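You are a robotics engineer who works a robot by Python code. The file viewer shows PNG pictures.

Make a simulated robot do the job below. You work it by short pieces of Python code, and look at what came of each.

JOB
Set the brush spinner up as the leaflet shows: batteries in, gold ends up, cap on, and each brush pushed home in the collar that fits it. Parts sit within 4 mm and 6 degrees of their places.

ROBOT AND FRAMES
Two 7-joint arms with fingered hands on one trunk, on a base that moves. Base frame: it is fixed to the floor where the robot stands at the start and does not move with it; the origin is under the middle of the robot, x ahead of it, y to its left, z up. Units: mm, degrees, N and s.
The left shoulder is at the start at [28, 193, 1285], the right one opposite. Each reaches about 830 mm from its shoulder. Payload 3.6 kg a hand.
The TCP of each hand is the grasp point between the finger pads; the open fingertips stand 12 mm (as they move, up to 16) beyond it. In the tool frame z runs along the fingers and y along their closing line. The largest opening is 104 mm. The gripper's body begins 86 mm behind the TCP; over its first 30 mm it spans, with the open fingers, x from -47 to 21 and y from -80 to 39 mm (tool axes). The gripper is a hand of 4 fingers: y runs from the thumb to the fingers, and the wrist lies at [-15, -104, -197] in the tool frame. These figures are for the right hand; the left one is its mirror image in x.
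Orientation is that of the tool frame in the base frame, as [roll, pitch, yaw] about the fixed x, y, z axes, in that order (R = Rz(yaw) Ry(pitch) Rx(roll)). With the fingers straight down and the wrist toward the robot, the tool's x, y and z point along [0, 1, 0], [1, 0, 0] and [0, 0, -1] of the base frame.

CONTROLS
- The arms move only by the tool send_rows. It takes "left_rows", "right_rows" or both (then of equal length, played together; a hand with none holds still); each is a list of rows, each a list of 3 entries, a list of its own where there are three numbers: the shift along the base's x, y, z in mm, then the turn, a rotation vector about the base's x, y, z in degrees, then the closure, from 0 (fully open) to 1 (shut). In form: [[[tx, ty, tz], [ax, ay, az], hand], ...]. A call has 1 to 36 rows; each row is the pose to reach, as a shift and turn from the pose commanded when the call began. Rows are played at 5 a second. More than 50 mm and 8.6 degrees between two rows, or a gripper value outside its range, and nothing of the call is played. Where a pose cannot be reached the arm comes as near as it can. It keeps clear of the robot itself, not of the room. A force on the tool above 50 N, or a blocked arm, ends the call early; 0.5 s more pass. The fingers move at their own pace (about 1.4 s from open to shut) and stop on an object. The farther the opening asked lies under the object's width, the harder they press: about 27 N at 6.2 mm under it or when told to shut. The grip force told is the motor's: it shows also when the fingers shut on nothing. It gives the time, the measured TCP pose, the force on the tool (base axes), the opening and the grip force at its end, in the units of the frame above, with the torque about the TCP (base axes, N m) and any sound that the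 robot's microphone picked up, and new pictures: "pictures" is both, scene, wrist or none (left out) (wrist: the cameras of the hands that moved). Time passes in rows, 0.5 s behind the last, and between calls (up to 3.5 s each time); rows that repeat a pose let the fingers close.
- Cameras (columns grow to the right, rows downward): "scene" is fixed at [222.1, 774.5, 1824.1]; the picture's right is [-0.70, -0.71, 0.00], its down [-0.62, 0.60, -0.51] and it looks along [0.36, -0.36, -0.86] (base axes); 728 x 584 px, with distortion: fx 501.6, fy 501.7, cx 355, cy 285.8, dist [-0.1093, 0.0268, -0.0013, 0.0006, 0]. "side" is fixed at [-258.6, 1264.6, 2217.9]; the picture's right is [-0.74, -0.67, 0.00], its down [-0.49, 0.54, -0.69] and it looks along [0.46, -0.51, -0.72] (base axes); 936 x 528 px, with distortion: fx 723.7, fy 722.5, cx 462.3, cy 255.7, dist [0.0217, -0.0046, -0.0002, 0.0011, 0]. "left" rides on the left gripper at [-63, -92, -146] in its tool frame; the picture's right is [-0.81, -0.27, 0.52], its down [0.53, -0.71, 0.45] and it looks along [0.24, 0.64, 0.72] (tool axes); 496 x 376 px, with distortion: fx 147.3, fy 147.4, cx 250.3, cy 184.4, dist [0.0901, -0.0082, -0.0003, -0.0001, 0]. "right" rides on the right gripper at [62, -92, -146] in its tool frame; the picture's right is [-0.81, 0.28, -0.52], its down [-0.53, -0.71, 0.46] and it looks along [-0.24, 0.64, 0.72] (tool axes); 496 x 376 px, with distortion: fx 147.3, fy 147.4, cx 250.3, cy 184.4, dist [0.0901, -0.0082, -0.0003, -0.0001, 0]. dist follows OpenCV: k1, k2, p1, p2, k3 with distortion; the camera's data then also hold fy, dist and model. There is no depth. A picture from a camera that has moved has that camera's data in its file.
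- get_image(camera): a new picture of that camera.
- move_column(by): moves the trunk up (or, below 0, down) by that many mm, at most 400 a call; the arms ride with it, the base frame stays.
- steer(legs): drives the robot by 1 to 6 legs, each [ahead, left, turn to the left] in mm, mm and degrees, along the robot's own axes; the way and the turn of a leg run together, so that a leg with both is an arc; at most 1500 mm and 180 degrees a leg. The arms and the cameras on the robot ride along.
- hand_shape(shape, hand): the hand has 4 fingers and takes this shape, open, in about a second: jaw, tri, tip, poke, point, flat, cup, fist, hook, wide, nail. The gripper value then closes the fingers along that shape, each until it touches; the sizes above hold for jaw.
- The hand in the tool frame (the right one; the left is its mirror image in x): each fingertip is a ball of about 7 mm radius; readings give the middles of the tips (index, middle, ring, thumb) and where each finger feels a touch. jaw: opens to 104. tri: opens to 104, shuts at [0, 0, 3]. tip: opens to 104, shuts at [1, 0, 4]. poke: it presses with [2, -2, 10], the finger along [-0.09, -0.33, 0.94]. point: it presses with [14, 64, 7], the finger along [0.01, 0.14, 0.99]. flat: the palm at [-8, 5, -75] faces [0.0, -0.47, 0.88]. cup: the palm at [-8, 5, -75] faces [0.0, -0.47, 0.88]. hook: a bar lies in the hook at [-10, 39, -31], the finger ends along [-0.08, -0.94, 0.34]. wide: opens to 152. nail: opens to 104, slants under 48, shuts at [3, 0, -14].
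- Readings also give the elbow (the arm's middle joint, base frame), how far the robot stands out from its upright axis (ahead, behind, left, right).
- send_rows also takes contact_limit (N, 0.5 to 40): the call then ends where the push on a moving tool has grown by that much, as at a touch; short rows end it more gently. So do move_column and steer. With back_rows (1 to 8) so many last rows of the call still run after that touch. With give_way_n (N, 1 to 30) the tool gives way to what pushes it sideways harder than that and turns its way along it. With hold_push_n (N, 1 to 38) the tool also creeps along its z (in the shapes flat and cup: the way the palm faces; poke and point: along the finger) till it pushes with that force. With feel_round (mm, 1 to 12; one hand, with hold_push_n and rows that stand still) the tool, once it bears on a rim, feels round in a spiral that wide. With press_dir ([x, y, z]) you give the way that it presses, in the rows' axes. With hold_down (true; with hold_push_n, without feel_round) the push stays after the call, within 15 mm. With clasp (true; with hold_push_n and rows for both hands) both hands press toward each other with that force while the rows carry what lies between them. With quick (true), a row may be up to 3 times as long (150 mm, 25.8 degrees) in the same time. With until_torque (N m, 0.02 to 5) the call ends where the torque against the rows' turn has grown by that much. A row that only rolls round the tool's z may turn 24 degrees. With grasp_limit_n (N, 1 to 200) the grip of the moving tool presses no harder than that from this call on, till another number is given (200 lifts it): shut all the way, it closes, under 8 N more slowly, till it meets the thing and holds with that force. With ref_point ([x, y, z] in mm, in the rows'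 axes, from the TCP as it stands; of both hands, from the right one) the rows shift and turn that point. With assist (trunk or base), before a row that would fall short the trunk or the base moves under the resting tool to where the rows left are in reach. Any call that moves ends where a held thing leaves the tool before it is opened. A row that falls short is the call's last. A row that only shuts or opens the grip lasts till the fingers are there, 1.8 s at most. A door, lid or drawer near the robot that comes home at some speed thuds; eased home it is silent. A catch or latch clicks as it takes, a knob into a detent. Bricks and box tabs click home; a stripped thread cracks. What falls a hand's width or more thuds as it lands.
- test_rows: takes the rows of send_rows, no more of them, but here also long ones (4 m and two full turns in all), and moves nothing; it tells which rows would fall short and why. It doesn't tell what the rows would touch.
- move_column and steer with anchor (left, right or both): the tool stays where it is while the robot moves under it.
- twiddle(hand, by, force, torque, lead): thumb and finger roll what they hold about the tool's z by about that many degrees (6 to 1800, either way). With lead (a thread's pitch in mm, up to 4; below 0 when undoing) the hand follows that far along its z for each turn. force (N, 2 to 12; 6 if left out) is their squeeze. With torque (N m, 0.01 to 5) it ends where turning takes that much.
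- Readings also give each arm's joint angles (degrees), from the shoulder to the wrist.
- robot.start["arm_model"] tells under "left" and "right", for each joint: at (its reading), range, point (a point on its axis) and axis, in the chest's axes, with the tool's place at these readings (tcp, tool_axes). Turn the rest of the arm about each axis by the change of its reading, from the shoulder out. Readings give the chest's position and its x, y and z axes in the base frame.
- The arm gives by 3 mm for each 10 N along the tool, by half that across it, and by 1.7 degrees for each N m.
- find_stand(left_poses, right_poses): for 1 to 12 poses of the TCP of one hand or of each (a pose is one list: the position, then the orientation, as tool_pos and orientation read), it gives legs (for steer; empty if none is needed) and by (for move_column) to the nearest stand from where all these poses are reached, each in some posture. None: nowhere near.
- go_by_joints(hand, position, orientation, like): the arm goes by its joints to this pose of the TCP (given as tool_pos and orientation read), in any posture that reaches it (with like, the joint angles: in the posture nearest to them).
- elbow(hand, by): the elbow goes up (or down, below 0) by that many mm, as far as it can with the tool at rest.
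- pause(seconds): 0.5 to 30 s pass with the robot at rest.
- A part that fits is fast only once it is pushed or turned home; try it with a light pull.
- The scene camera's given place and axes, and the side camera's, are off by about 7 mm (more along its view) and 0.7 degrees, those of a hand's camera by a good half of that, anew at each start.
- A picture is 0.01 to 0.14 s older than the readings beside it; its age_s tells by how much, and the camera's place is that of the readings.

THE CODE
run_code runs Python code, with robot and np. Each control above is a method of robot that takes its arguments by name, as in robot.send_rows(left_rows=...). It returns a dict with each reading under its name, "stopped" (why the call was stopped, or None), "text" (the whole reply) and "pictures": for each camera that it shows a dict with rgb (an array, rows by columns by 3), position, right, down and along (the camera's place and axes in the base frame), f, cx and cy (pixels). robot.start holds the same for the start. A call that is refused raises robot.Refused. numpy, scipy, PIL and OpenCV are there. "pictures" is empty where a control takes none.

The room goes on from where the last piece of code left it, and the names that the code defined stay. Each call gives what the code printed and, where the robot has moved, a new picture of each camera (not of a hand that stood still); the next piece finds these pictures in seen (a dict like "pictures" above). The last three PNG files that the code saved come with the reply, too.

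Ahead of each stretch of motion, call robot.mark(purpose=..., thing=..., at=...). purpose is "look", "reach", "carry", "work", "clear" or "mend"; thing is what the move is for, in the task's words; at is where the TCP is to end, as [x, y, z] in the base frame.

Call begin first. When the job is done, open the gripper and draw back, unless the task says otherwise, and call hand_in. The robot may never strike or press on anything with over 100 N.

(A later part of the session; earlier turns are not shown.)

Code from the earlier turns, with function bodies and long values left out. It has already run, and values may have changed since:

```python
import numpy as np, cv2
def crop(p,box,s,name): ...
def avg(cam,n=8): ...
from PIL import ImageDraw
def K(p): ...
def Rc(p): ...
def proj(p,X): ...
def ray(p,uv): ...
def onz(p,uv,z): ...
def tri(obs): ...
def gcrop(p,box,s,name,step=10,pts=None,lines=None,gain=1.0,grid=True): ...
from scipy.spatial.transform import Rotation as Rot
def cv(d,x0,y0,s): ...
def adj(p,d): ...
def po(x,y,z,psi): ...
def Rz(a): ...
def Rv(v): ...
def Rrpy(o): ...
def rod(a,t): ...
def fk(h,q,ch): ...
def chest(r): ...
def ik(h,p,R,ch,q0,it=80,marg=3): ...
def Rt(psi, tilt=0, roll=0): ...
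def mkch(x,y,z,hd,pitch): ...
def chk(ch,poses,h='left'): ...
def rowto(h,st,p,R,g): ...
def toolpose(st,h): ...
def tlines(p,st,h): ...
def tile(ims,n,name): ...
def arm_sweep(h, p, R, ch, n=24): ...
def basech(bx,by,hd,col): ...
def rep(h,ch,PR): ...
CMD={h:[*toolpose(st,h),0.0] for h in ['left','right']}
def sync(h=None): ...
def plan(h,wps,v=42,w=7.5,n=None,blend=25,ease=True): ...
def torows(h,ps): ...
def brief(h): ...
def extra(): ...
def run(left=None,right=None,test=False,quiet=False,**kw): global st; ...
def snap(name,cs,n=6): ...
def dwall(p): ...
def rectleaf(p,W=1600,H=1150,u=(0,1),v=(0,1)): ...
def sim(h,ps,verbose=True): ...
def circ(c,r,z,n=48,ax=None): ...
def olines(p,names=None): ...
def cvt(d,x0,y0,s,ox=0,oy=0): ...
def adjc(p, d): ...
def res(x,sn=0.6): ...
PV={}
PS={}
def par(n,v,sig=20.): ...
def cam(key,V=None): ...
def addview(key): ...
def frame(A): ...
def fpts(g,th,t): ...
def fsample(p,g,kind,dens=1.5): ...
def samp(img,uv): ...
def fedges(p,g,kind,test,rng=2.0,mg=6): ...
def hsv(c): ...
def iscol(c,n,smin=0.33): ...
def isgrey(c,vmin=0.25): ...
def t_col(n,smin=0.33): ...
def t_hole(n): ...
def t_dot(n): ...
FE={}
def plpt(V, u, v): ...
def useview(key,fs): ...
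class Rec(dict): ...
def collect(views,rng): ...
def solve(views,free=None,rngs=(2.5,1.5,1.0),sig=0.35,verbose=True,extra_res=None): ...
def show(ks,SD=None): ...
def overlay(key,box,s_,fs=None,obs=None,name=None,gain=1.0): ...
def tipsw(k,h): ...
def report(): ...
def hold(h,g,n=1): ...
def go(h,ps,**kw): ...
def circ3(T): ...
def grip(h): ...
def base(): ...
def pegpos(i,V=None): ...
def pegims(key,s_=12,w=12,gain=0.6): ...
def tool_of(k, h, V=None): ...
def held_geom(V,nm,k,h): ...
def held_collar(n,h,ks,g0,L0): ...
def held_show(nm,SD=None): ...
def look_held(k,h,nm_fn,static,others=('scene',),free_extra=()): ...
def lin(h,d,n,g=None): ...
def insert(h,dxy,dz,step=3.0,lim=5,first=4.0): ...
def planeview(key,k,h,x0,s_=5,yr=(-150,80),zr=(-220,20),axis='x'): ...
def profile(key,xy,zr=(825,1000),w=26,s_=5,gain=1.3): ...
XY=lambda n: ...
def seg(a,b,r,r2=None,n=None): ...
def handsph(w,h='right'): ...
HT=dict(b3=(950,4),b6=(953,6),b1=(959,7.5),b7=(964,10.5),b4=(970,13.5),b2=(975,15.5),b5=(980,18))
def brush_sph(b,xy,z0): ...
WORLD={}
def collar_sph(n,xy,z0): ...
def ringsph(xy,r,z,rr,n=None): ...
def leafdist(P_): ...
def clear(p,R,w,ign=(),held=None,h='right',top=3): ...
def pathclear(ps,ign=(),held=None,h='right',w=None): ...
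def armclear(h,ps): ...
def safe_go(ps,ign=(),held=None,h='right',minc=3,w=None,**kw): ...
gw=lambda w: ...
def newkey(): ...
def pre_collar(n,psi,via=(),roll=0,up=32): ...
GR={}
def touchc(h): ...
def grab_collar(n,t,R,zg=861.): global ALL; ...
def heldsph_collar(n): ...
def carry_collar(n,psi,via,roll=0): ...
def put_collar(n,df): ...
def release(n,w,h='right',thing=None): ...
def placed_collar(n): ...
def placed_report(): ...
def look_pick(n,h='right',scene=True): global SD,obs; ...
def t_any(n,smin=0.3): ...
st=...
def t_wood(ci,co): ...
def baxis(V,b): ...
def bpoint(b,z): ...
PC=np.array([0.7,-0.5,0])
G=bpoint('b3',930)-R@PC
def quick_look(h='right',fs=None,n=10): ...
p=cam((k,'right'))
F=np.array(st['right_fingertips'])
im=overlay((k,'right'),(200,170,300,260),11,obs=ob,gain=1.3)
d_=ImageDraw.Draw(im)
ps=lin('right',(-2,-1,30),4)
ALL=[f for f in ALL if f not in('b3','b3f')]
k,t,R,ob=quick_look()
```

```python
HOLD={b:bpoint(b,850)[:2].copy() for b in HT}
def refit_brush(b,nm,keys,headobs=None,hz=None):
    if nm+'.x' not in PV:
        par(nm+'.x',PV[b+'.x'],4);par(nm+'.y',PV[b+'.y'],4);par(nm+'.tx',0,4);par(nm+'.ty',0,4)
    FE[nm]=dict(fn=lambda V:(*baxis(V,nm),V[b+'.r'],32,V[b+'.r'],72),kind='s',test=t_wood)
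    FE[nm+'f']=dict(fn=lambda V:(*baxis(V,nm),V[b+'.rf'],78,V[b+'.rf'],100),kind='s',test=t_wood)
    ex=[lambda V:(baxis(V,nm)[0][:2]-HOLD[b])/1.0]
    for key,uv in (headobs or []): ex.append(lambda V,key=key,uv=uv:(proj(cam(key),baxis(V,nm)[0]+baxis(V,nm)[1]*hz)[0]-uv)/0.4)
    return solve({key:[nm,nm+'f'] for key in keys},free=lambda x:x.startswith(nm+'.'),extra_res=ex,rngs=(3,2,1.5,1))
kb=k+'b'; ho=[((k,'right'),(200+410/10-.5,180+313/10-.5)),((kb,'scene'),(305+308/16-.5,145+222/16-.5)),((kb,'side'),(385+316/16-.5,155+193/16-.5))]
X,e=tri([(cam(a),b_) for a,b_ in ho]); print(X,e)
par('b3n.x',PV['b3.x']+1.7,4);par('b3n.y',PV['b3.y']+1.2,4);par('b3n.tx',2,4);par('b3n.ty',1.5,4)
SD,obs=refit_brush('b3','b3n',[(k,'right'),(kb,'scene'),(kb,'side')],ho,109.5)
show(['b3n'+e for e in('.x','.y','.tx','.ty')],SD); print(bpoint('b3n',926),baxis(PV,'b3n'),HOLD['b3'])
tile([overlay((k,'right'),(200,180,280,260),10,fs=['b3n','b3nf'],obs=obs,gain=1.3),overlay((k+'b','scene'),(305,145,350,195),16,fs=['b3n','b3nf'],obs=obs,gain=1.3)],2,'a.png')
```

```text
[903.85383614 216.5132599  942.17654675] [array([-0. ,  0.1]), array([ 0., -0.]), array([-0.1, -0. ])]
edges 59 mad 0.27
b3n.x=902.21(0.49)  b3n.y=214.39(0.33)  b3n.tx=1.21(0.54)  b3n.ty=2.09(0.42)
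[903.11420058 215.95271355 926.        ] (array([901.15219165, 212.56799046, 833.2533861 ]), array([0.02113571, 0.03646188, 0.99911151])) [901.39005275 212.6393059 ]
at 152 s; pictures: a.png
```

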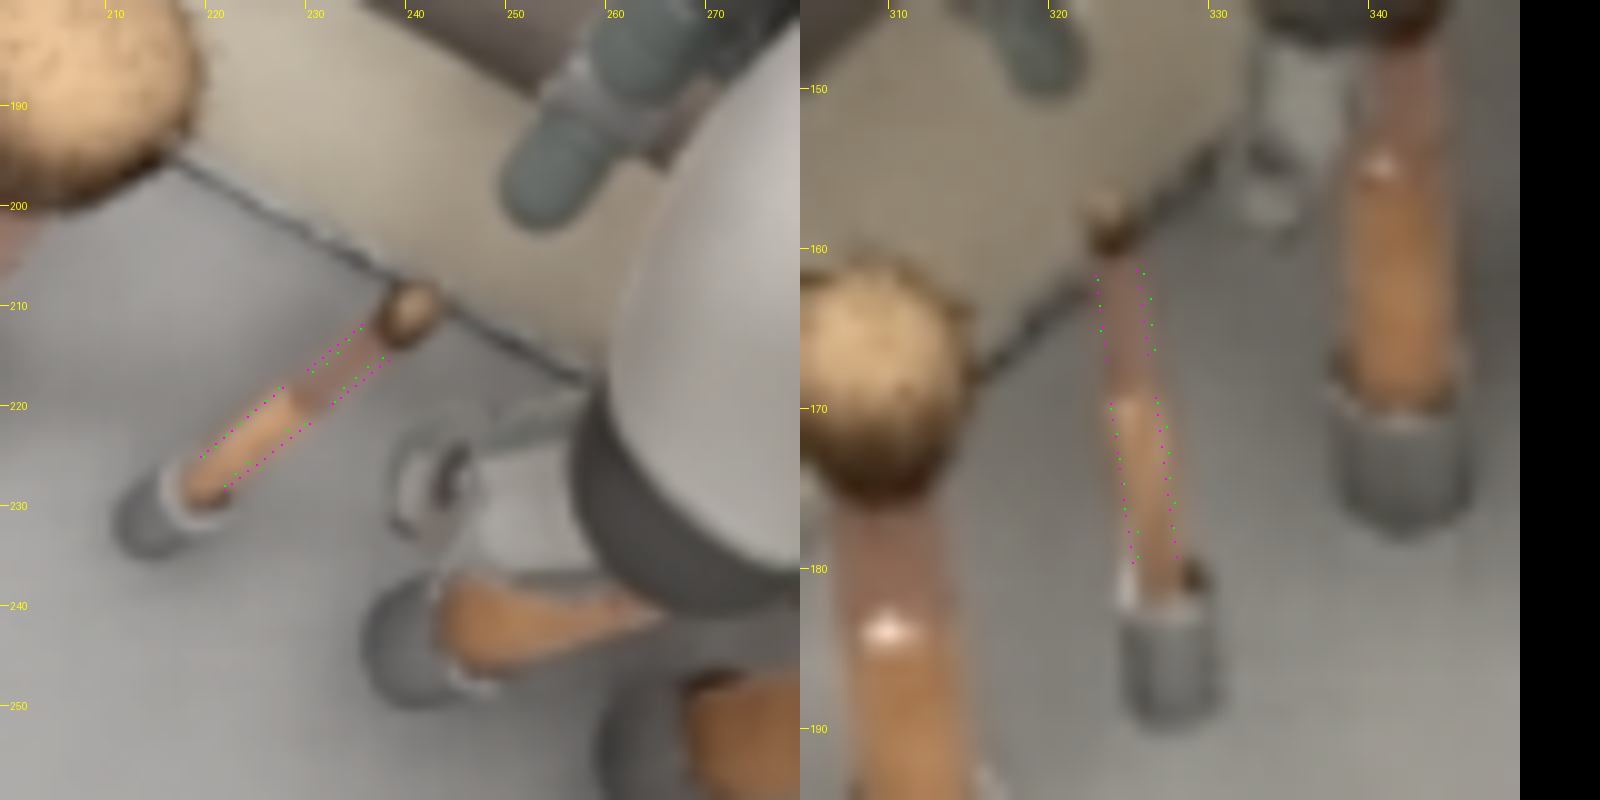

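```python
def rot_between(a,b):
    a=np.array(a,float)/np.linalg.norm(a);b=np.array(b,float)/np.linalg.norm(b); v=np.cross(a,b); s_=np.linalg.norm(v)
    return np.eye(3) if s_<1e-9 else Rot.from_rotvec(v/s_*np.arctan2(s_,a@b)).as_matrix()
ALL+=['b3n','b3nf']
t,R=tool_of(k,'right'); A=baxis(PV,'b3n')[1]; dR=rot_between(-R[:,2],A); R1=dR@R; PC=np.array([0.3,-0.8,0])
G=bpoint('b3n',930)-R1@PC
robot.mark(purpose='mend',thing='thinnest brush (for the red collar)',at=[float(x) for x in G])
go('right',plan('right',[(CMD['right'][0]+G-t,dR@CMD['right'][1],0.78)],v=12)); print(st['right_fingertips'])
k,t,R,ob=quick_look(); e=R.T@(bpoint('b3n',t[2]-3.5)-t); print('brush in tool',e.round(2),t.round(2))
de=np.r_[e[:2]-PC[:2],0]; ps=[]
if abs(de[0])>0.5 or abs(de[1])>1.2: ps=lin('right',R@de,1)
ps=ps+[((ps[-1][0] if ps else CMD['right'][0]),CMD['right'][1],1.0)]
go('right',ps,grasp_limit_n=6); print(st['right_fingertips'],st.get('right_touch'))
k,t,R,ob=quick_look(); print('brush in tool',(R.T@(bpoint('b3n',t[2]-3.5)-t)).round(2),t.round(2))
overlay((k,'right'),(200,170,300,260),11,obs=ob,gain=1.3,name='a.png')
```

```text
right pos [903.6 215.2 929.5] psi 5.0 z [-0.023 -0.032 -0.999] F [0.5, 0.0, -0.1] T [0.02, 0.03, 0.0] w 22.7 gf 0.0 | stop: None
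[[-0.1, 17.3, 4.1], [-9.3, -4.0, -47.3], [-24.9, -6.7, -55.0], [-0.3, -19.4, 3.4]]
edges 211 mad 0.26
brush in tool [ 1.05 -1.    3.5 ] [904.28 215.1  929.3 ]
right pos [903.8 216.3 930.4] psi 5.0 z [-0.023 -0.032 -0.999] F [-0.4, -0.1, 0.4] T [0.0, 0.0, 0.03] w 6.3 gf 5.5 | stop: None
[[0.3, 8.8, 2.9], [-9.7, -2.7, -52.6], [-25.6, -7.0, -59.9], [0.3, -7.8, 1.5]] [[0.4, 3.5, 3.8], None, None, [0.1, -2.7, 1.8]]
edges 203 mad 0.21
brush in tool [ 0.07 -0.34  3.51] [903.53 216.   928.73]
at 155 s; pictures: scene, right, side, a.png
```

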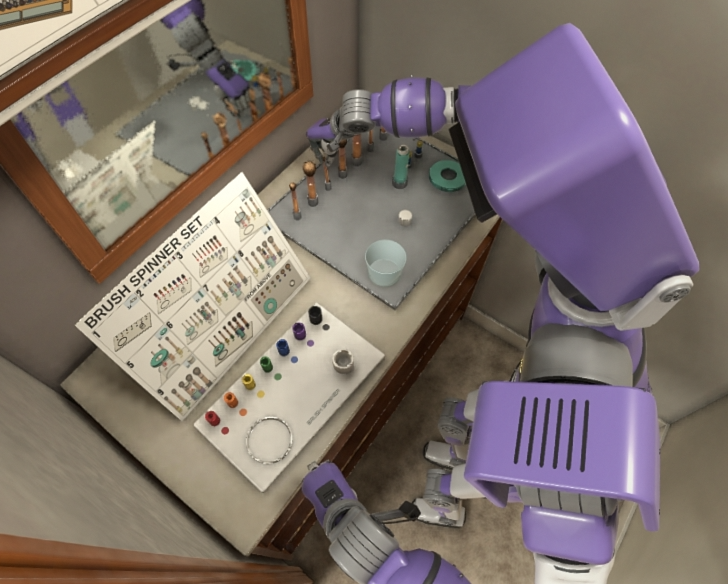

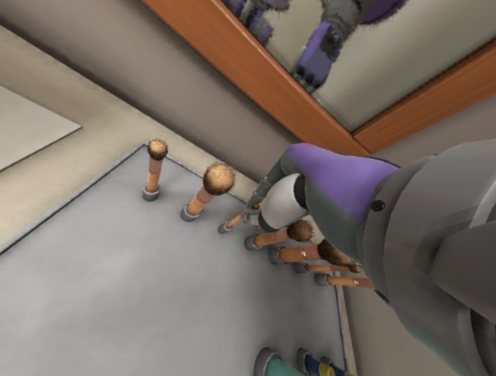

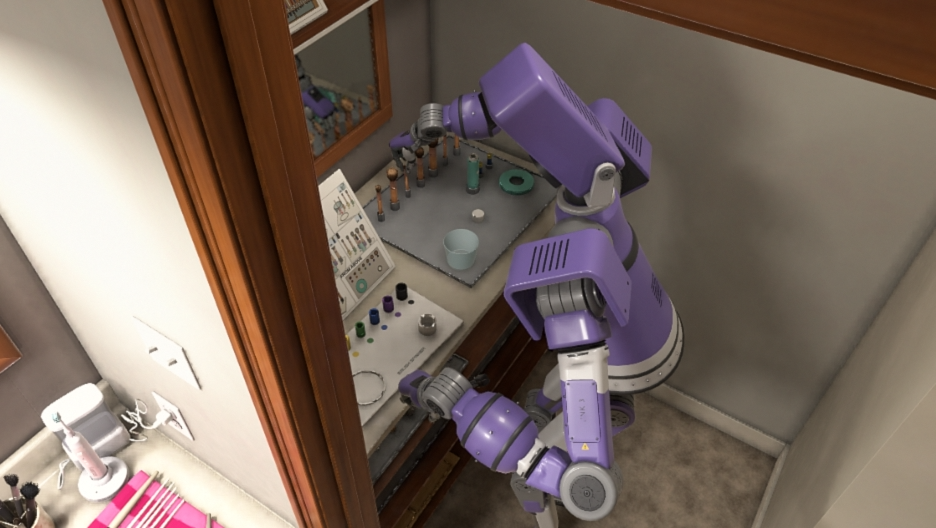

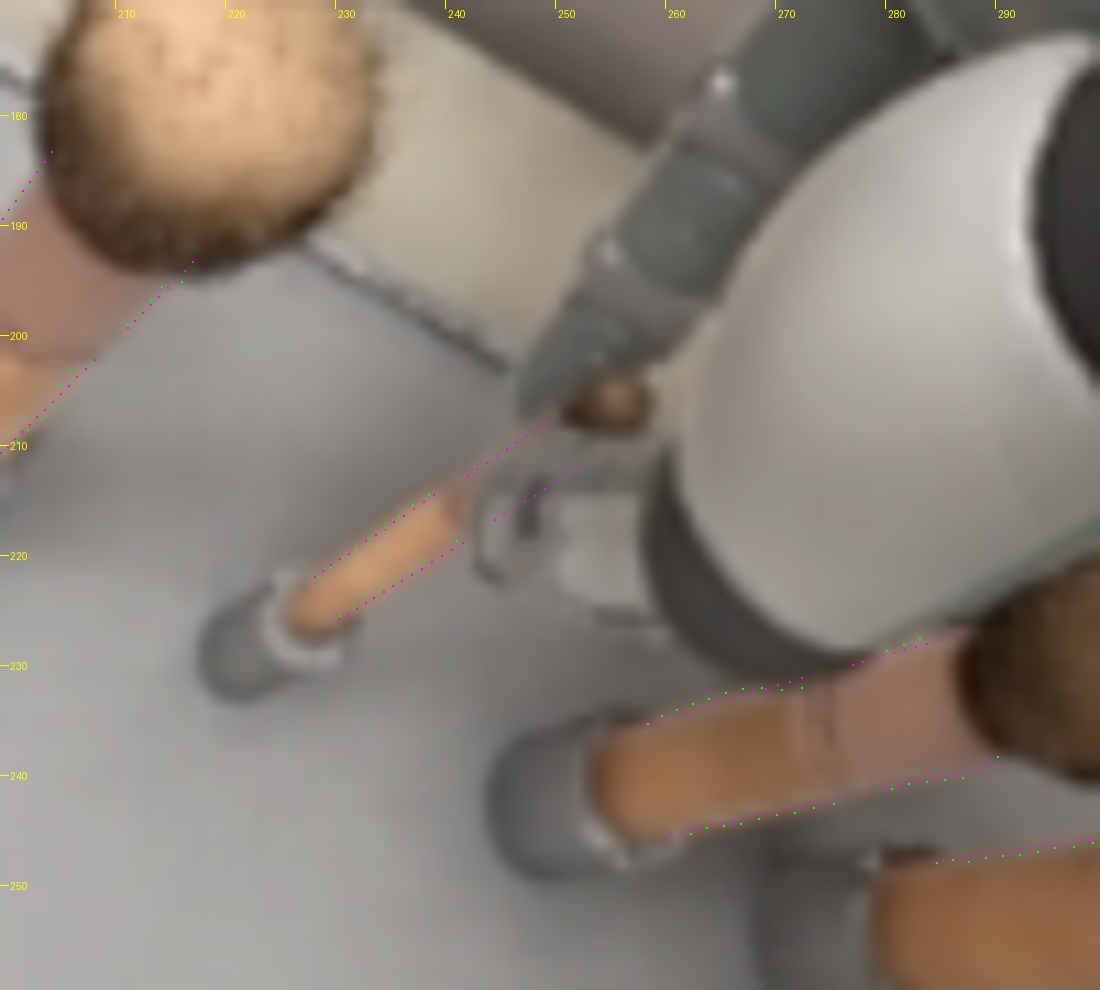

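```python
ALL=[f for f in ALL if not f.startswith('b3')]; WORLD.pop('b3')
def rodsph(b,L,c=(0,0)): return seg((c[0],c[1],3.3+L-PV[b+'.r']),(c[0],c[1],0),PV[b+'.r'])
def ctop(n):
    nm='P'+n; return np.array([PV[nm+'.x'],PV[nm+'.y'],PV['zp']+0.9+PV['hc']])
A=-R[:,2]; GR['b3']=dict(c=np.array([0.25,0.4]),L=(t[2]-3.3-PV['zt']),A=np.array([0,0,-1.]))
p0=CMD['right'][0]; Rg=Rt(28); B=np.r_[GR['b3']['c'],3.3+GR['b3']['L']]
tgt=ctop('red')+[0,0,8]-Rg@B
robot.mark(purpose='carry',thing='thinnest brush (for the red collar)',at=[float(x) for x in tgt-[0,0,30]])
ps=plan('right',[(p0+A*55,None,1),((840,250,1005),Rt(6),1),((730,430,1005),Rt(12),1),((630,720,1000),Rg,1),(tgt+[0,0,22],Rg,1),(tgt,Rg,1)],v=34,blend=20)
ps=[(p,R_,1.0) for p,R_,g in ps]
safe_go(ps,held=rodsph('b3',GR['b3']['L']),ign=('held:hold_b3',),w=8); print(st['right_fingertips'],st.get('right_touch'))
k,t,R,ob=quick_look(); snap(k+'b',['scene','left'],n=12)
def held_brush(b,k,k2=None):
    nm='H'+b
    FE[nm+k]=dict(fn=lambda V:(*held_geom(V,nm,k,'right'),V[b+'.r'],2,V[b+'.r'],70),kind='s',test=t_wood)
    FE[nm+k+'e']=dict(fn=lambda V:(*held_geom(V,nm,k,'right'),V[b+'.r'],0,V[b+'.r'],70),kind='b',test=t_wood)
    return nm
nm='Hb3'; par(nm+'.gx',0.25,0.6);par(nm+'.gy',0.0,0.6);par(nm+'.L',GR['b3']['L'],1.0);par(nm+'.ax',0,2);par(nm+'.ay',0,2); held_brush('b3',k)
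Bw,Aw=held_geom(PV,nm,k,'right'); u=proj(cam((k+'b','scene')),Bw)[0]; fs=[nm+k,nm+k+'e','Pred','Porange']
addview((k+'b','left')); u2=proj(cam((k+'b','left')),Bw)[0]; print(u2)
tile([overlay((k,'right'),(195,195,265,255),12,fs=fs,gain=1.2),overlay((k+'b','scene'),(u[0]-30,u[1]-30,u[0]+26,u[1]+18),15,fs=fs,gain=1.2),gcrop(cam((k,'right')),(195,195,265,255),12,None,gain=1.2),overlay((k+'b','left'),(u2[0]-35,u2[1]-40,u2[0]+35,u2[1]+20),12,fs=fs)],2,'a.png')
```

```text
clearance [(9.4, 23, 'held', 'red'), (19.8, 3, 'index', 'b2'), (21.0, 0, 'ring', 'b4'), (32.6, 20, 'held', 'orange')]
arm (130, 4, 'wall') ikerr 0.0 q [ 79. -13. -73.  55.  24. -78.  67.]
right pos [612.6 788.2 973.2] psi 27.8 z [-0.002 -0.001 -1.   ] F [0.3, 0.5, -0.6] T [0.02, -0.04, 0.0] w 3.0 gf 5.8 | stop: None
[[1.9, 9.0, 3.9], [-8.6, -1.4, -58.3], [-24.8, -4.1, -66.0], [1.0, -8.0, 3.0]] [[1.8, 4.1, 3.5], None, None, [-0.1, -2.6, 2.8]]
edges 354 mad 0.12
[193.44398488 158.41394857]
at 161 s; pictures: scene, right, side, a.png
```

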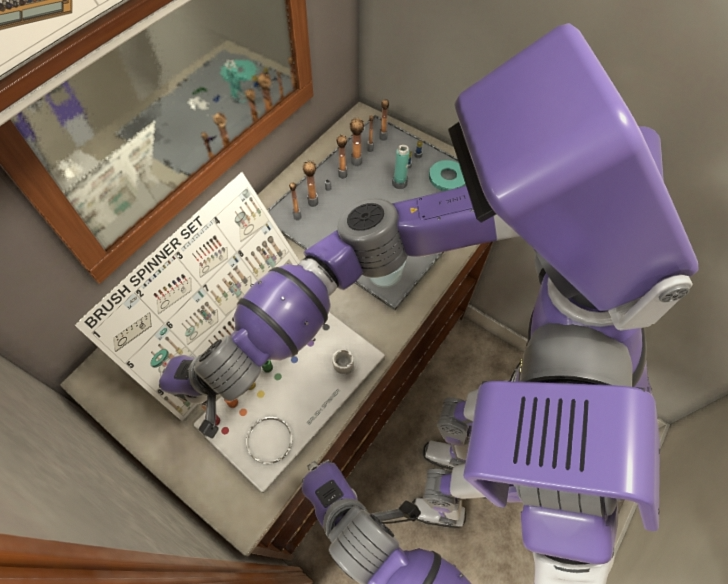

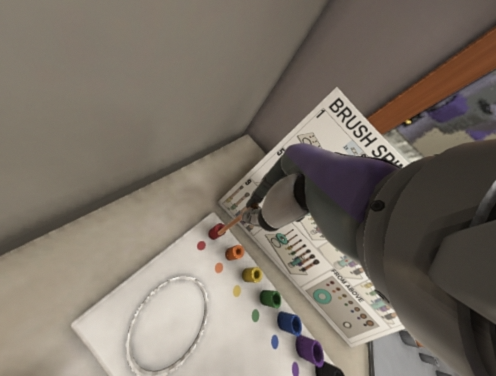

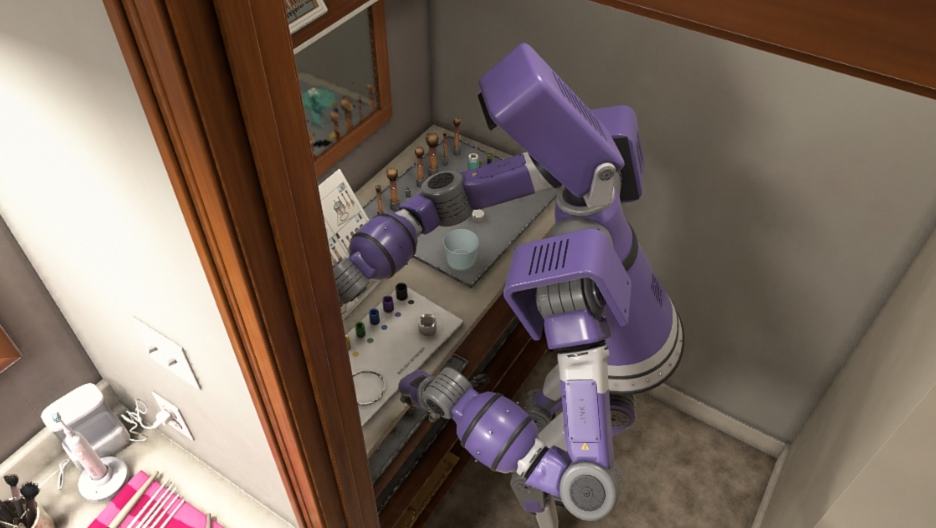

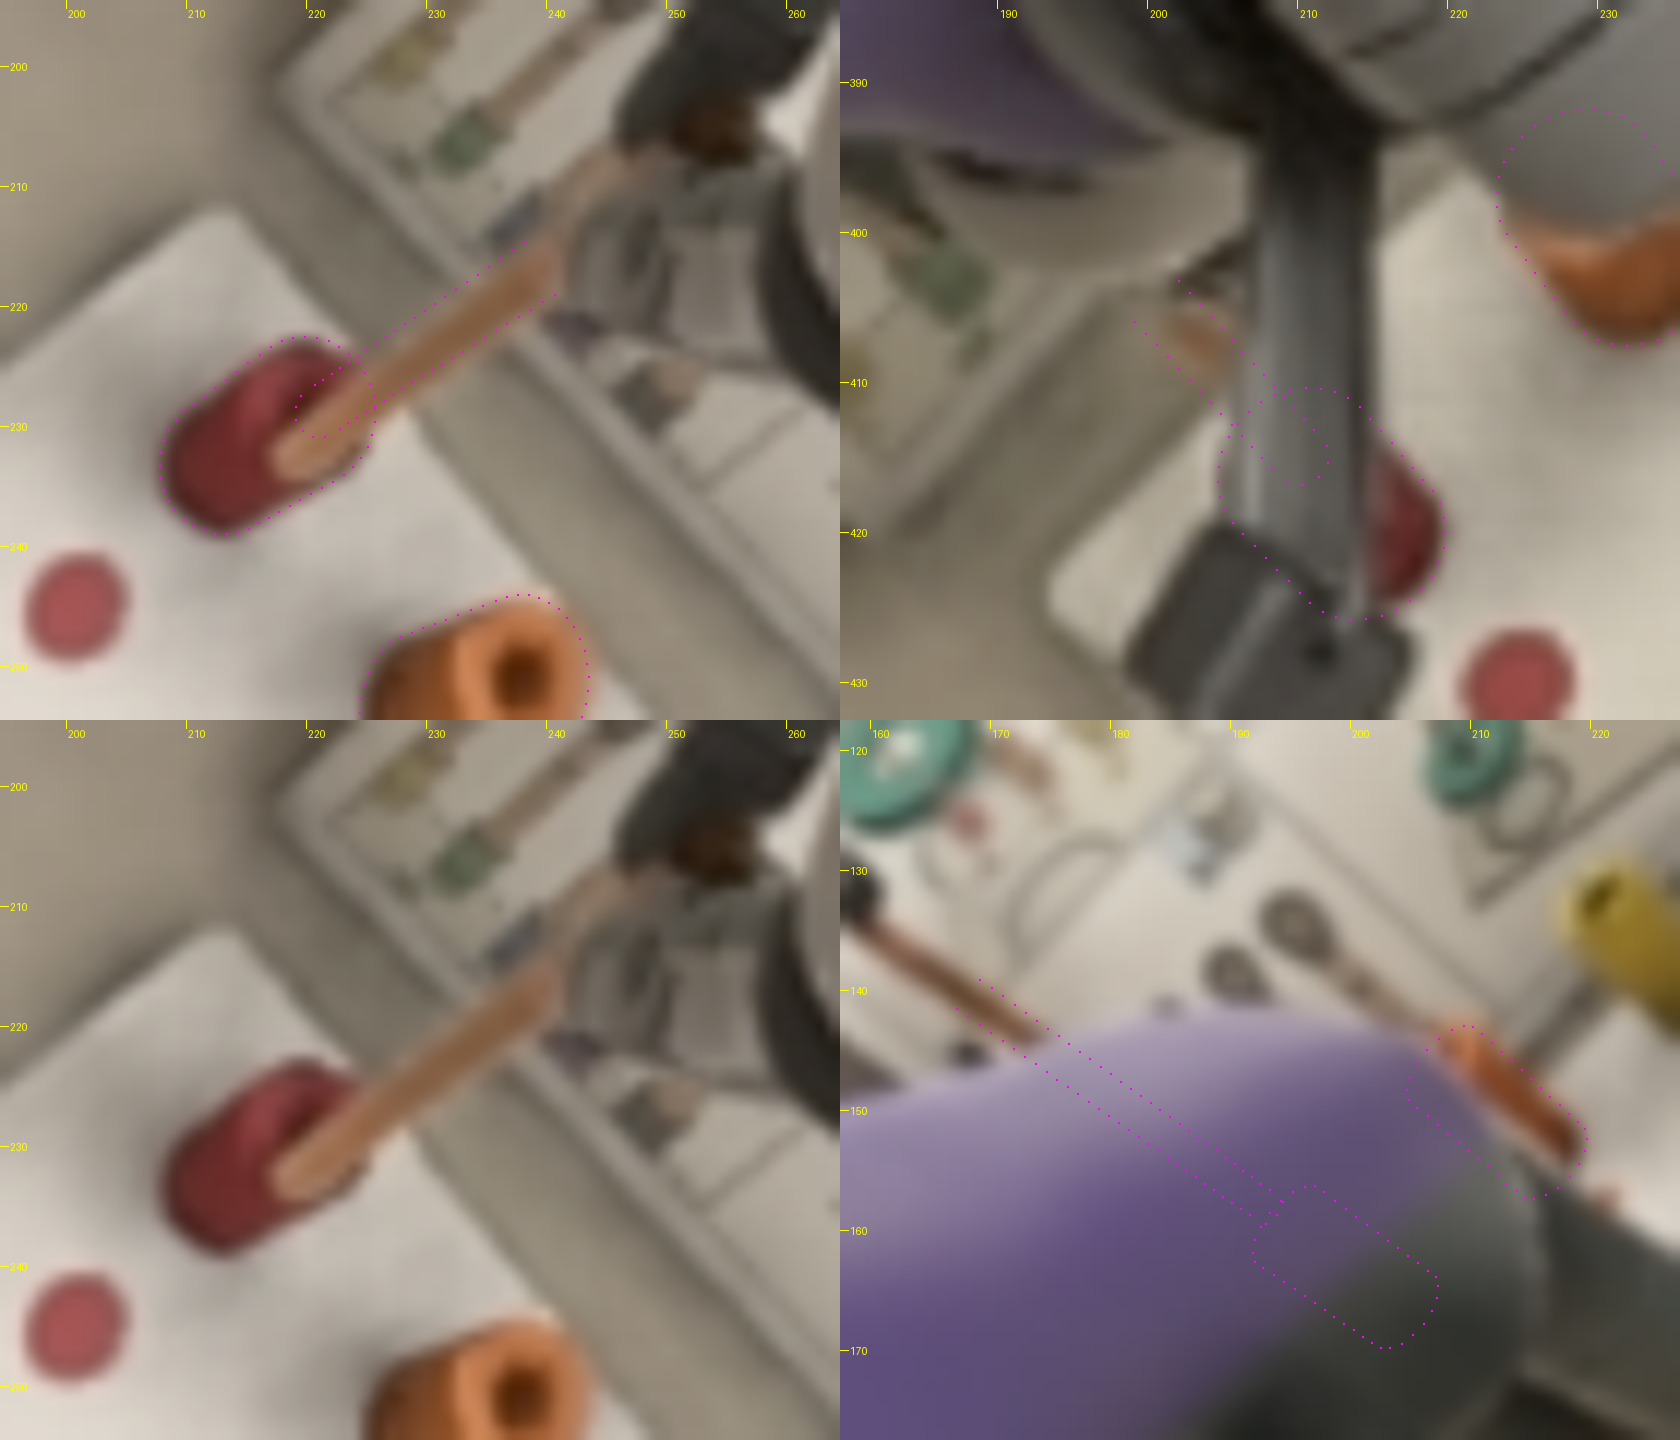

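```python
def t_rod(ci,co):
    h,s_,v=hsv(ci); h2,s2,v2=hsv(co)
    inw=(h>8)&(h<38)&(s_>0.28)
    return inw&(((s2<s_-0.12)&(s2<0.3))|((v2<v-0.1)&((np.abs((h2-h+180)%360-180)>12)|(v2<0.2)))|((np.abs((h2-h+180)%360-180)>18)&(s2>0.25)))
def held_brush(b,k):
    nm='H'+b
    FE[nm+k]=dict(fn=lambda V:(*held_geom(V,nm,k,'right'),V[b+'.r'],2,V[b+'.r'],72),kind='s',test=t_rod)
    FE[nm+k+'f']=dict(fn=lambda V:(*held_geom(V,nm,k,'right'),V[b+'.rf'],72,V[b+'.rf'],V[nm+'.L']-8),kind='s',test=t_rod)
    FE[nm+k+'e']=dict(fn=lambda V:(*held_geom(V,nm,k,'right'),V[b+'.r']-0.2,0,V[b+'.r']-0.2,70),kind='b',test=t_rod)
    return nm
held_brush('b3',k)
par(nm+'.gx',0.8,0.6);par(nm+'.gy',0.0,0.6);par(nm+'.ax',0,5);par(nm+'.ay',0,5); PV[nm+'.ax']=-0.8; PV[nm+'.ay']=3.8
solve({(k+'b','left'):[f for f in ALL if f.startswith(('P','dot'))]},free=lambda x:x.startswith(k+'b.left'))
V_={(k,'right'):[nm+k,nm+k+'e'],(k+'b','left'):[nm+k,nm+k+'f'],(k+'b','scene'):[nm+k]}
SD,obs=solve(V_,free=lambda x:x.startswith(nm+'.'),rngs=(2,1.5,1,1))
B,A=held_show(nm,SD); Bw,Aw=held_geom(PV,nm,k,'right'); print('end',Bw.round(2),'axis',Aw.round(3),'collar',ctop('red').round(2),'diff',(ctop('red')-Bw).round(2))
fs=[nm+k,nm+k+'e',nm+k+'f','Pred','Porange']
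tile([overlay((k,'right'),(195,195,265,255),12,fs=fs,obs=obs,gain=1.2),overlay((k+'b','scene'),(u[0]-30,u[1]-30,u[0]+26,u[1]+18),15,fs=fs,obs=obs,gain=1.2),overlay((k+'b','left'),(u2[0]-55,u2[1]-45,u2[0]+15,u2[1]+15),12,fs=fs,obs=obs)],2,'a.png')
```

```text
edges 187 mad 0.25
edges 31 mad 0.17
Hb3.gx=1.43(0.40)  Hb3.gy=0.19(0.57)  Hb3.L=92.22(1.00)  Hb3.ax=1.22(1.51)  Hb3.ay=2.31(2.41)
bottom in tool [-0.54 -3.52 95.43]
end [610.02 785.19 877.07] axis [0.028 0.041 0.999] collar [614.22 788.56 871.23] diff [ 4.2   3.37 -5.83]
at 161 s; pictures: a.png
```

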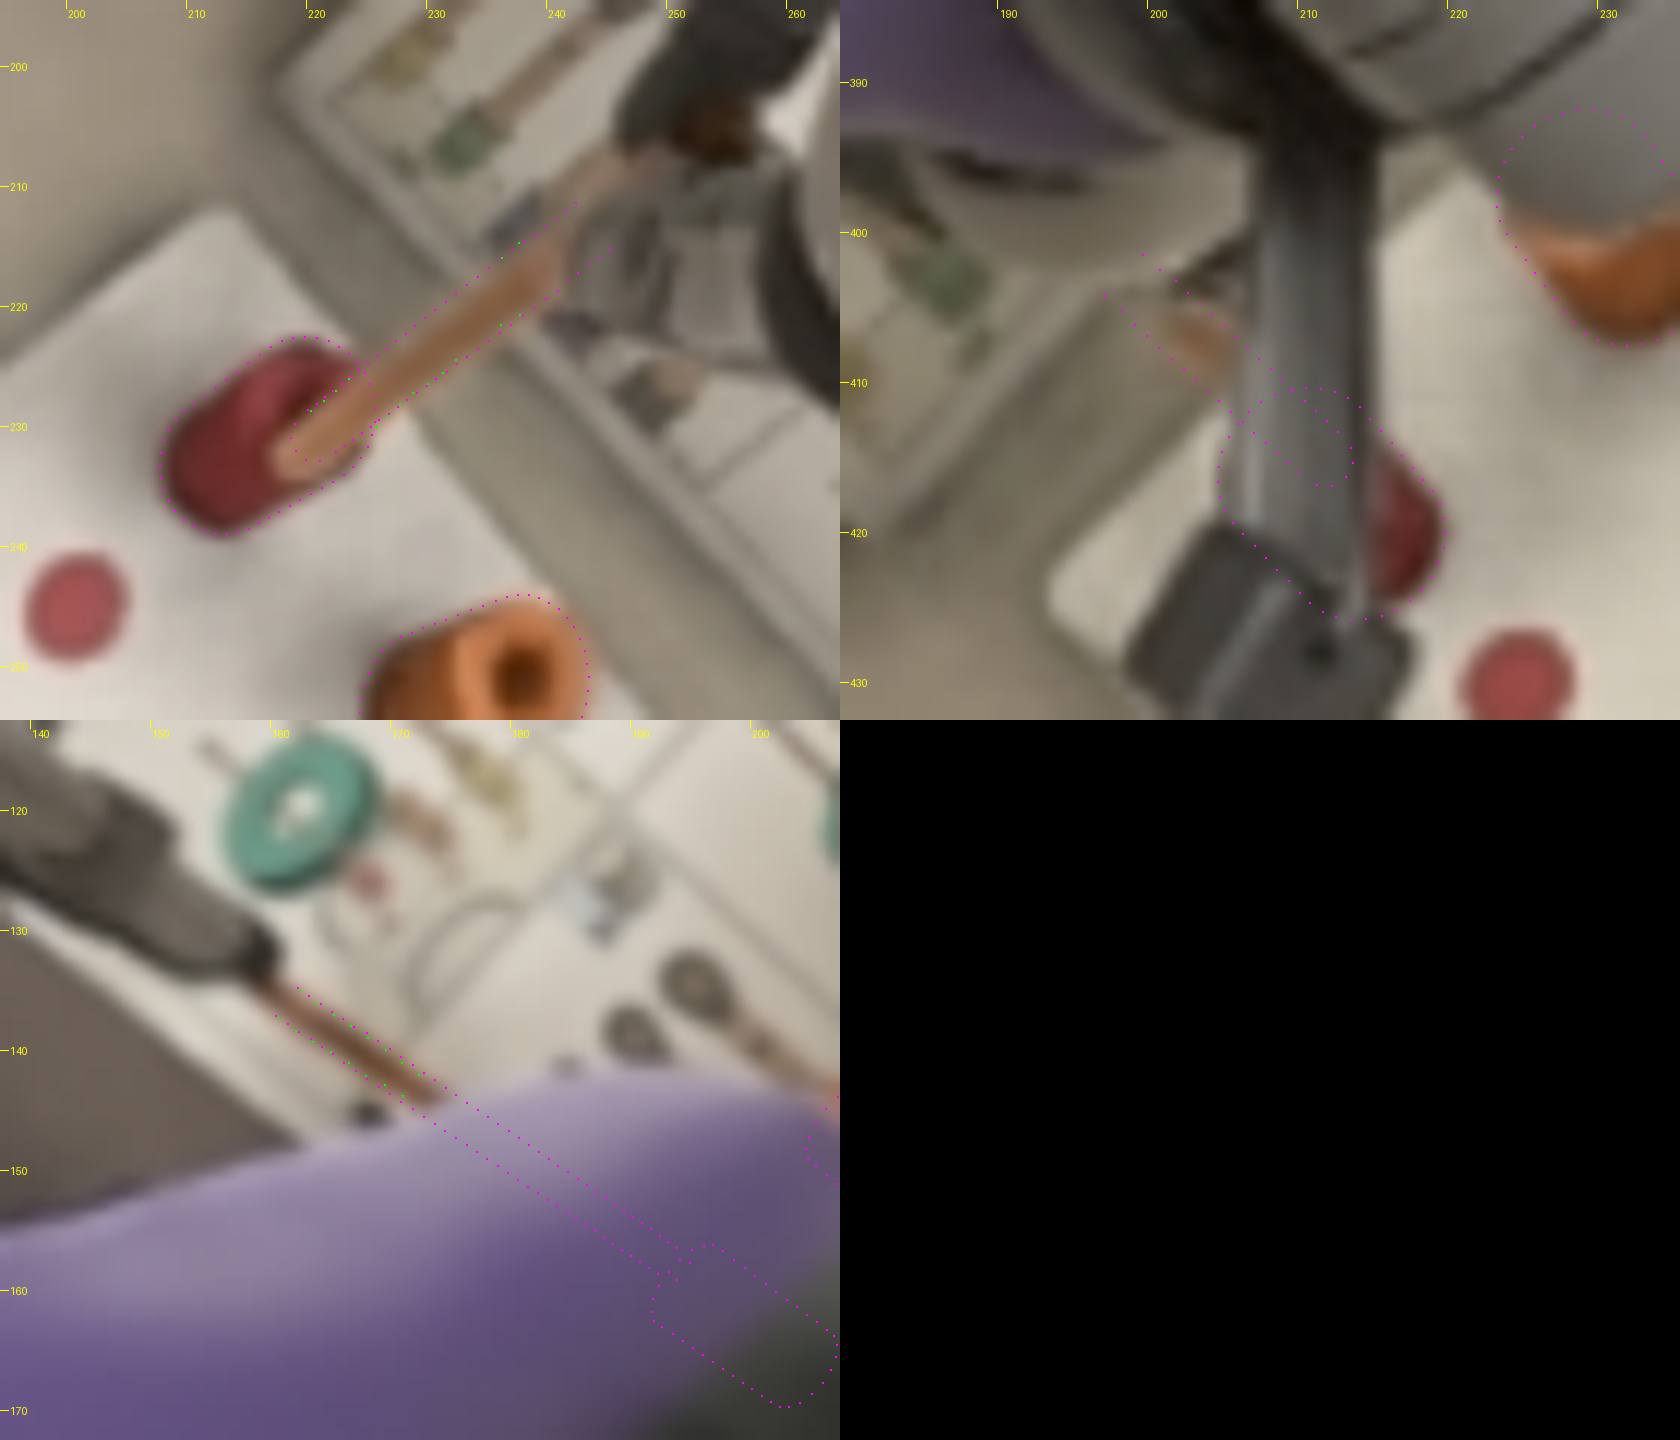

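```python
def fedges(p,g,kind,test,rng=2.0,mg=6):
    S_=fsample(p,g,kind.replace('!',''),dens=0.5 if '!' in kind else 1.5)
    if S_ is None: return None
    th,tt,u,n=S_; H,W=p['rgb'].shape[:2]
    ok=(u[:,0]>3)&(u[:,0]<W-4)&(u[:,1]>3)&(u[:,1]<H-4); th,tt,u,n=th[ok],tt[ok],u[ok],n[ok]
    if len(th)==0: return None
    img=p['f32']; ss=np.arange(-rng-.5,rng+.51,0.125)
    pr=samp(img,u[:,None,:]+ss[None,:,None]*n[:,None,:]); gr=np.linalg.norm(pr[:,8:]-pr[:,:-8],axis=2); sm=ss[4:-4]
    k=gr.argmax(1); ok=(k>0)&(k<len(sm)-1)&(gr.max(1)>mg)
    m=u+sm[k][:,None]*n; ci=samp(img,m-1.5*n); co=samp(img,m+1.5*n)
    if test is not None: ok&=test(ci,co)
    if ok.sum()==0: return None
    return th[ok],tt[ok],m[ok],n[ok]
def held_brush(b,k):
    nm='H'+b
    FE[nm+k]=dict(fn=lambda V:(*held_geom(V,nm,k,'right'),V[b+'.r'],2,V[b+'.r'],72),kind='s',test=t_rod)
    FE[nm+k+'f']=dict(fn=lambda V:(*held_geom(V,nm,k,'right'),V[b+'.rf'],72,V[b+'.rf'],V[nm+'.L']-8),kind='s',test=t_rod)
    FE[nm+k+'e']=dict(fn=lambda V:(*held_geom(V,nm,k,'right'),V[b+'.r']-0.1,0,V[b+'.r']-0.1,70),kind='b!',test=t_rod)
    return nm
held_brush('b3',k); PV[nm+'.ax']=0.4; PV[nm+'.ay']=4
SD,obs=solve(V_,free=lambda x:x.startswith(nm+'.'),rngs=(2,1.5,1,1))
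B,A=held_show(nm,SD); Bw,Aw=held_geom(PV,nm,k,'right'); print('end',Bw.round(2),'axis',Aw.round(3),'collar',ctop('red').round(2),'diff',(ctop('red')-Bw).round(2))
print('head px',proj(cam((k,'right')),Bw+Aw*109.5))
tile([overlay((k,'right'),(195,195,265,255),12,fs=fs,obs=obs,gain=1.2),overlay((k+'b','scene'),(u[0]-30,u[1]-30,u[0]+26,u[1]+18),15,fs=fs,obs=obs,gain=1.2),overlay((k+'b','left'),(u2[0]-55,u2[1]-45,u2[0]+15,u2[1]+15),12,fs=fs,obs=obs)],2,'a.png')
```

```text
edges 39 mad 0.13
Hb3.gx=1.42(0.34)  Hb3.gy=0.21(0.57)  Hb3.L=92.27(0.99)  Hb3.ax=0.36(0.37)  Hb3.ay=4.42(0.55)
bottom in tool [ 0.84 -6.89 95.29]
end [606.4  784.83 877.21] axis [0.067 0.045 0.997] collar [614.22 788.56 871.23] diff [ 7.83  3.73 -5.98]
head px [[254.73839439 205.15043247]]
at 161 s; pictures: a.png
```

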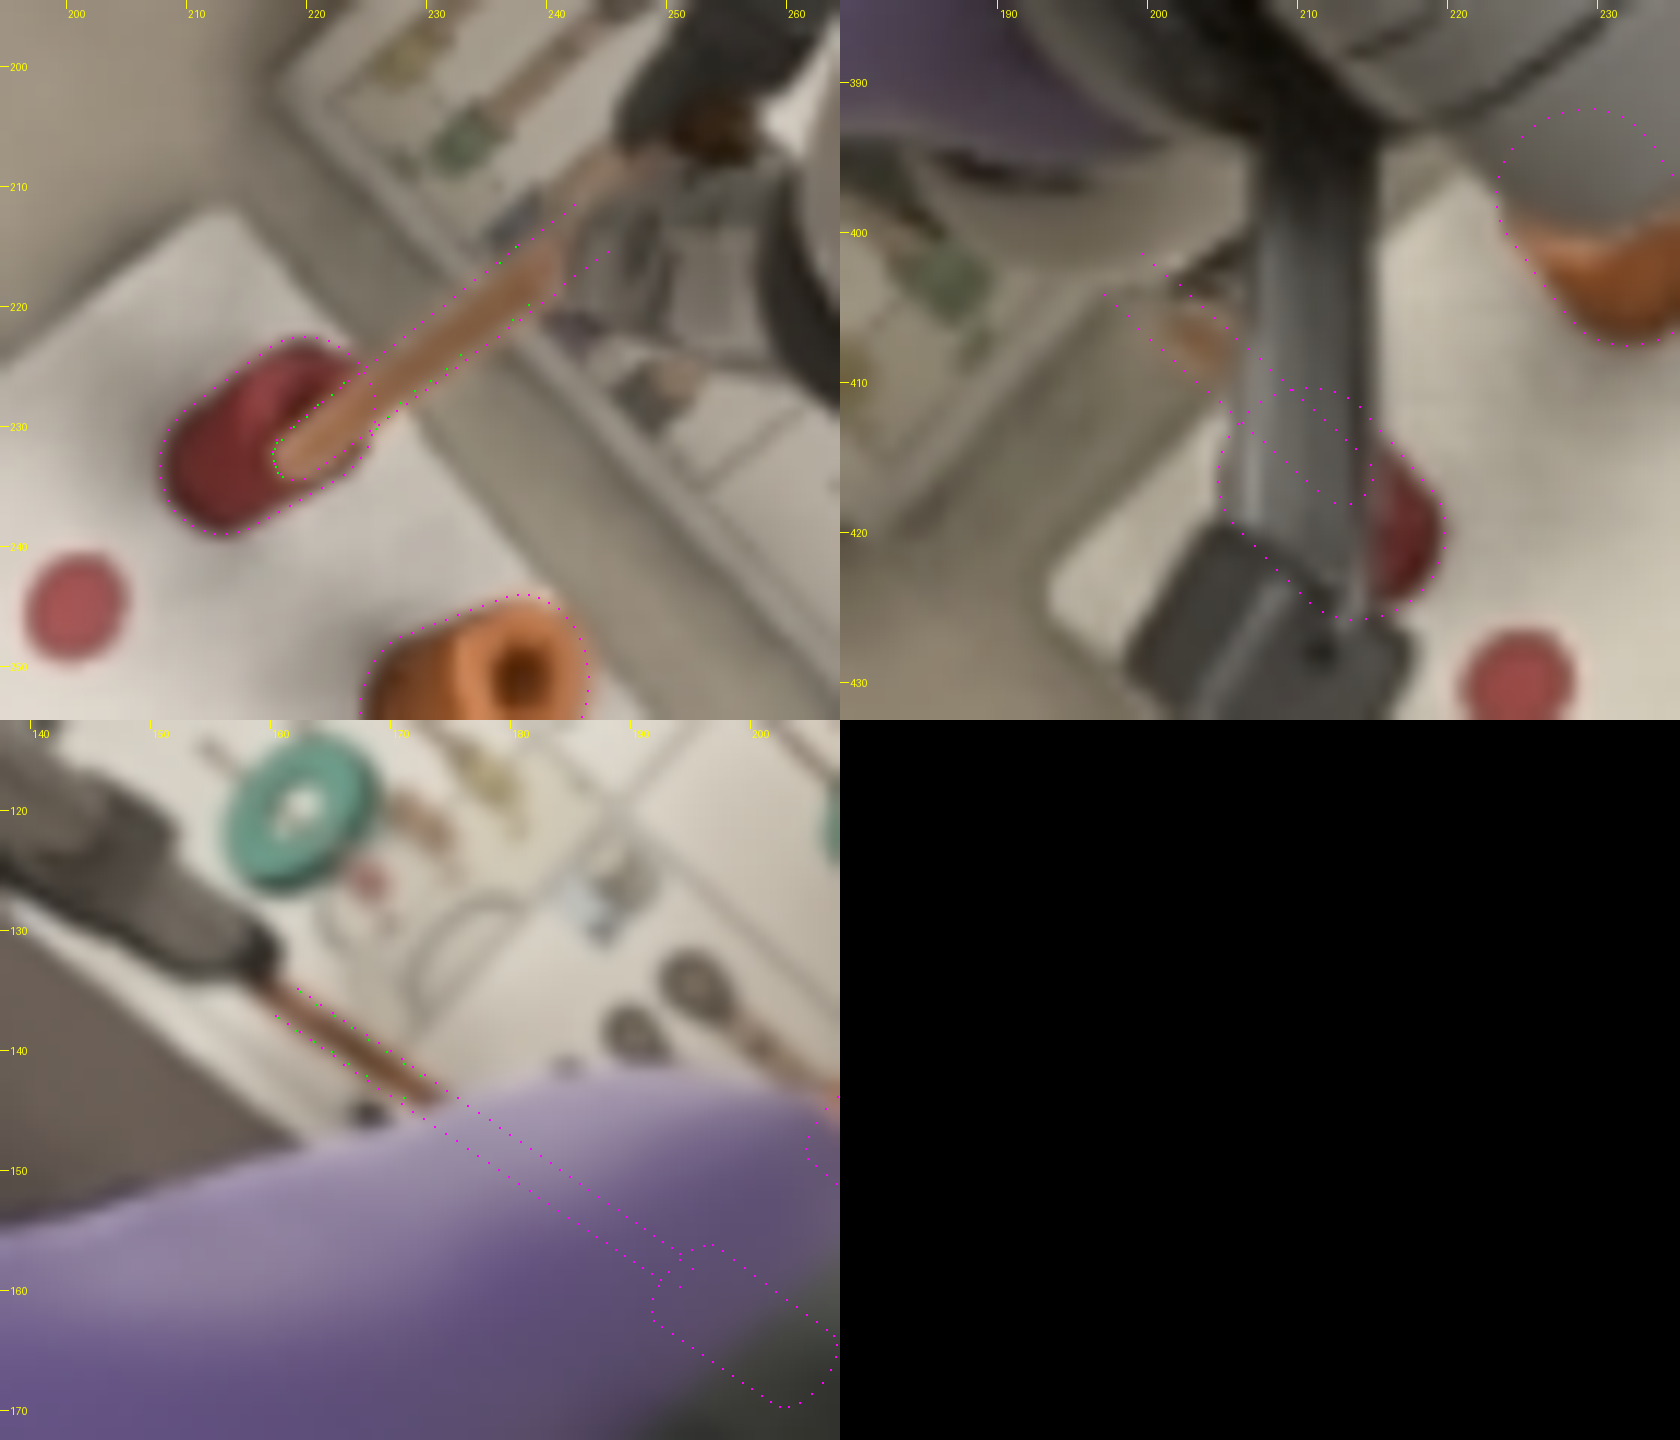

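```python
def aim(nm,k,target,h='right'):
    """commanded pose that puts the held thing's end at target, axis upright"""
    t,R=tool_of(k,h); Bw,Aw=held_geom(PV,nm,k,h); dR=rot_between(Aw,[0,0,1]); t1=np.array(target)+dR@(t-Bw)
    return CMD[h][0]+t1-t,dR@CMD[h][1]
p1,R1=aim(nm,k,ctop('red')+[0,0,4])
pr=[(p,R_,1.0) for p,R_,g in plan('right',[(p1,R1,1)],n=7)]
pl=plan('left',[(CMD['left'][0],Rt(28),None)],n=7)
sim('left',pl)
robot.mark(purpose='look',thing='end of the thinnest brush over the red collar',at=[float(x) for x in p1])
if run(pl,pr,test=True): run(pl,pr)
print(st['right_fingertips'],st.get('right_touch'))
PLATE=[f for f in ALL if f.startswith(('P','dot'))]
def look_brush(b,n,show_=True,frees=None):
    global SD,obs
    nm='H'+b; k=newkey(); snap(k,['right','left','scene'],n=14); useview((k,'right'),PLATE); addview((k,'left'))
    solve({(k,'right'):PLATE,(k,'left'):PLATE},free=lambda x:x.startswith(k+'.'),rngs=(2,1),verbose=False)
    held_brush(b,k); fs=[nm+k,nm+k+'e',nm+k+'f']
    V_={(k,'right'):fs[:2],(k,'left'):fs,(k,'scene'):fs[:2]}
    SD,obs=solve(V_,free=lambda x:x.startswith(nm+'.'),rngs=(3,2,1.5,1,1))
    print({(kk[1],f[len(nm+k):]):len(e[0]) for kk,f,e in obs})
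    B,A=held_show(nm,SD); Bw,Aw=held_geom(PV,nm,k,'right'); df=ctop(n)-Bw; print('end',Bw.round(2),'axis',Aw.round(3),'diff',df.round(2))
    ims=[]
    for c,w in(('right',30),('left',26),('scene',22)):
        u=proj(cam((k,c)),Bw+Aw*15)[0]; box=(u[0]-w,u[1]-w,u[0]+w,u[1]+w)
        ims.append((overlay((k,c),box,310/w,fs=fs+['P'+n],obs=obs,gain=1.2),gcrop(cam((k,c)),box,310/w,None,gain=1.2)))
    tile([i[0] for i in ims]+[i[1] for i in ims],3,'a.png')
    return k,df,Aw
PS[nm+'.L']=(PS[nm+'.L'][0],3.0)
k,df,Aw=look_brush('b3','red')
```

```text
sim q [-16.  23.   7. 144.  17. -77.  13.] maxerr 1.9 elbow end [ -25.  602. 1022.] min z 1022 min wall 875
TEST every row is in reach
left 
left pos [339.7 718.  909.6] psi 27.9 z [-0.001 -0.002 -1.   ] F [0.1, 0.2, 0.2] T [0.02, 0.05, 0.0] w 39.3 gf 0.1 | stop: None
right pos [614.4 788.2 971.9] psi 27.9 z [ 0.062  0.043 -0.997] F [0.5, 0.0, 0.2] T [0.0, 0.0, -0.01] w 3.1 gf 6.0 | stop: None
[[1.9, 9.0, 3.9], [-8.6, -1.4, -58.3], [-24.8, -4.1, -66.0], [0.7, -9.3, 2.7]] [[2.0, 3.4, 4.2], None, None, [0.9, -3.5, 2.2]]
edges 84 mad 0.33
{('right', ''): 16, ('right', 'e'): 8, ('left', ''): 33, ('left', 'e'): 4, ('left', 'f'): 8, ('scene', ''): 5, ('scene', 'e'): 10}
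Hb3.gx=1.47(0.34)  Hb3.gy=0.24(0.56)  Hb3.L=91.72(0.77)  Hb3.ax=0.14(0.34)  Hb3.ay=4.24(0.51)
bottom in tool [ 1.25 -6.53 94.77]
end [614.3  789.06 875.99] axis [ 0.001 -0.005  1.   ] diff [-0.08 -0.5  -4.75]
at 162 s; pictures: scene, right, left, side, a.png
```

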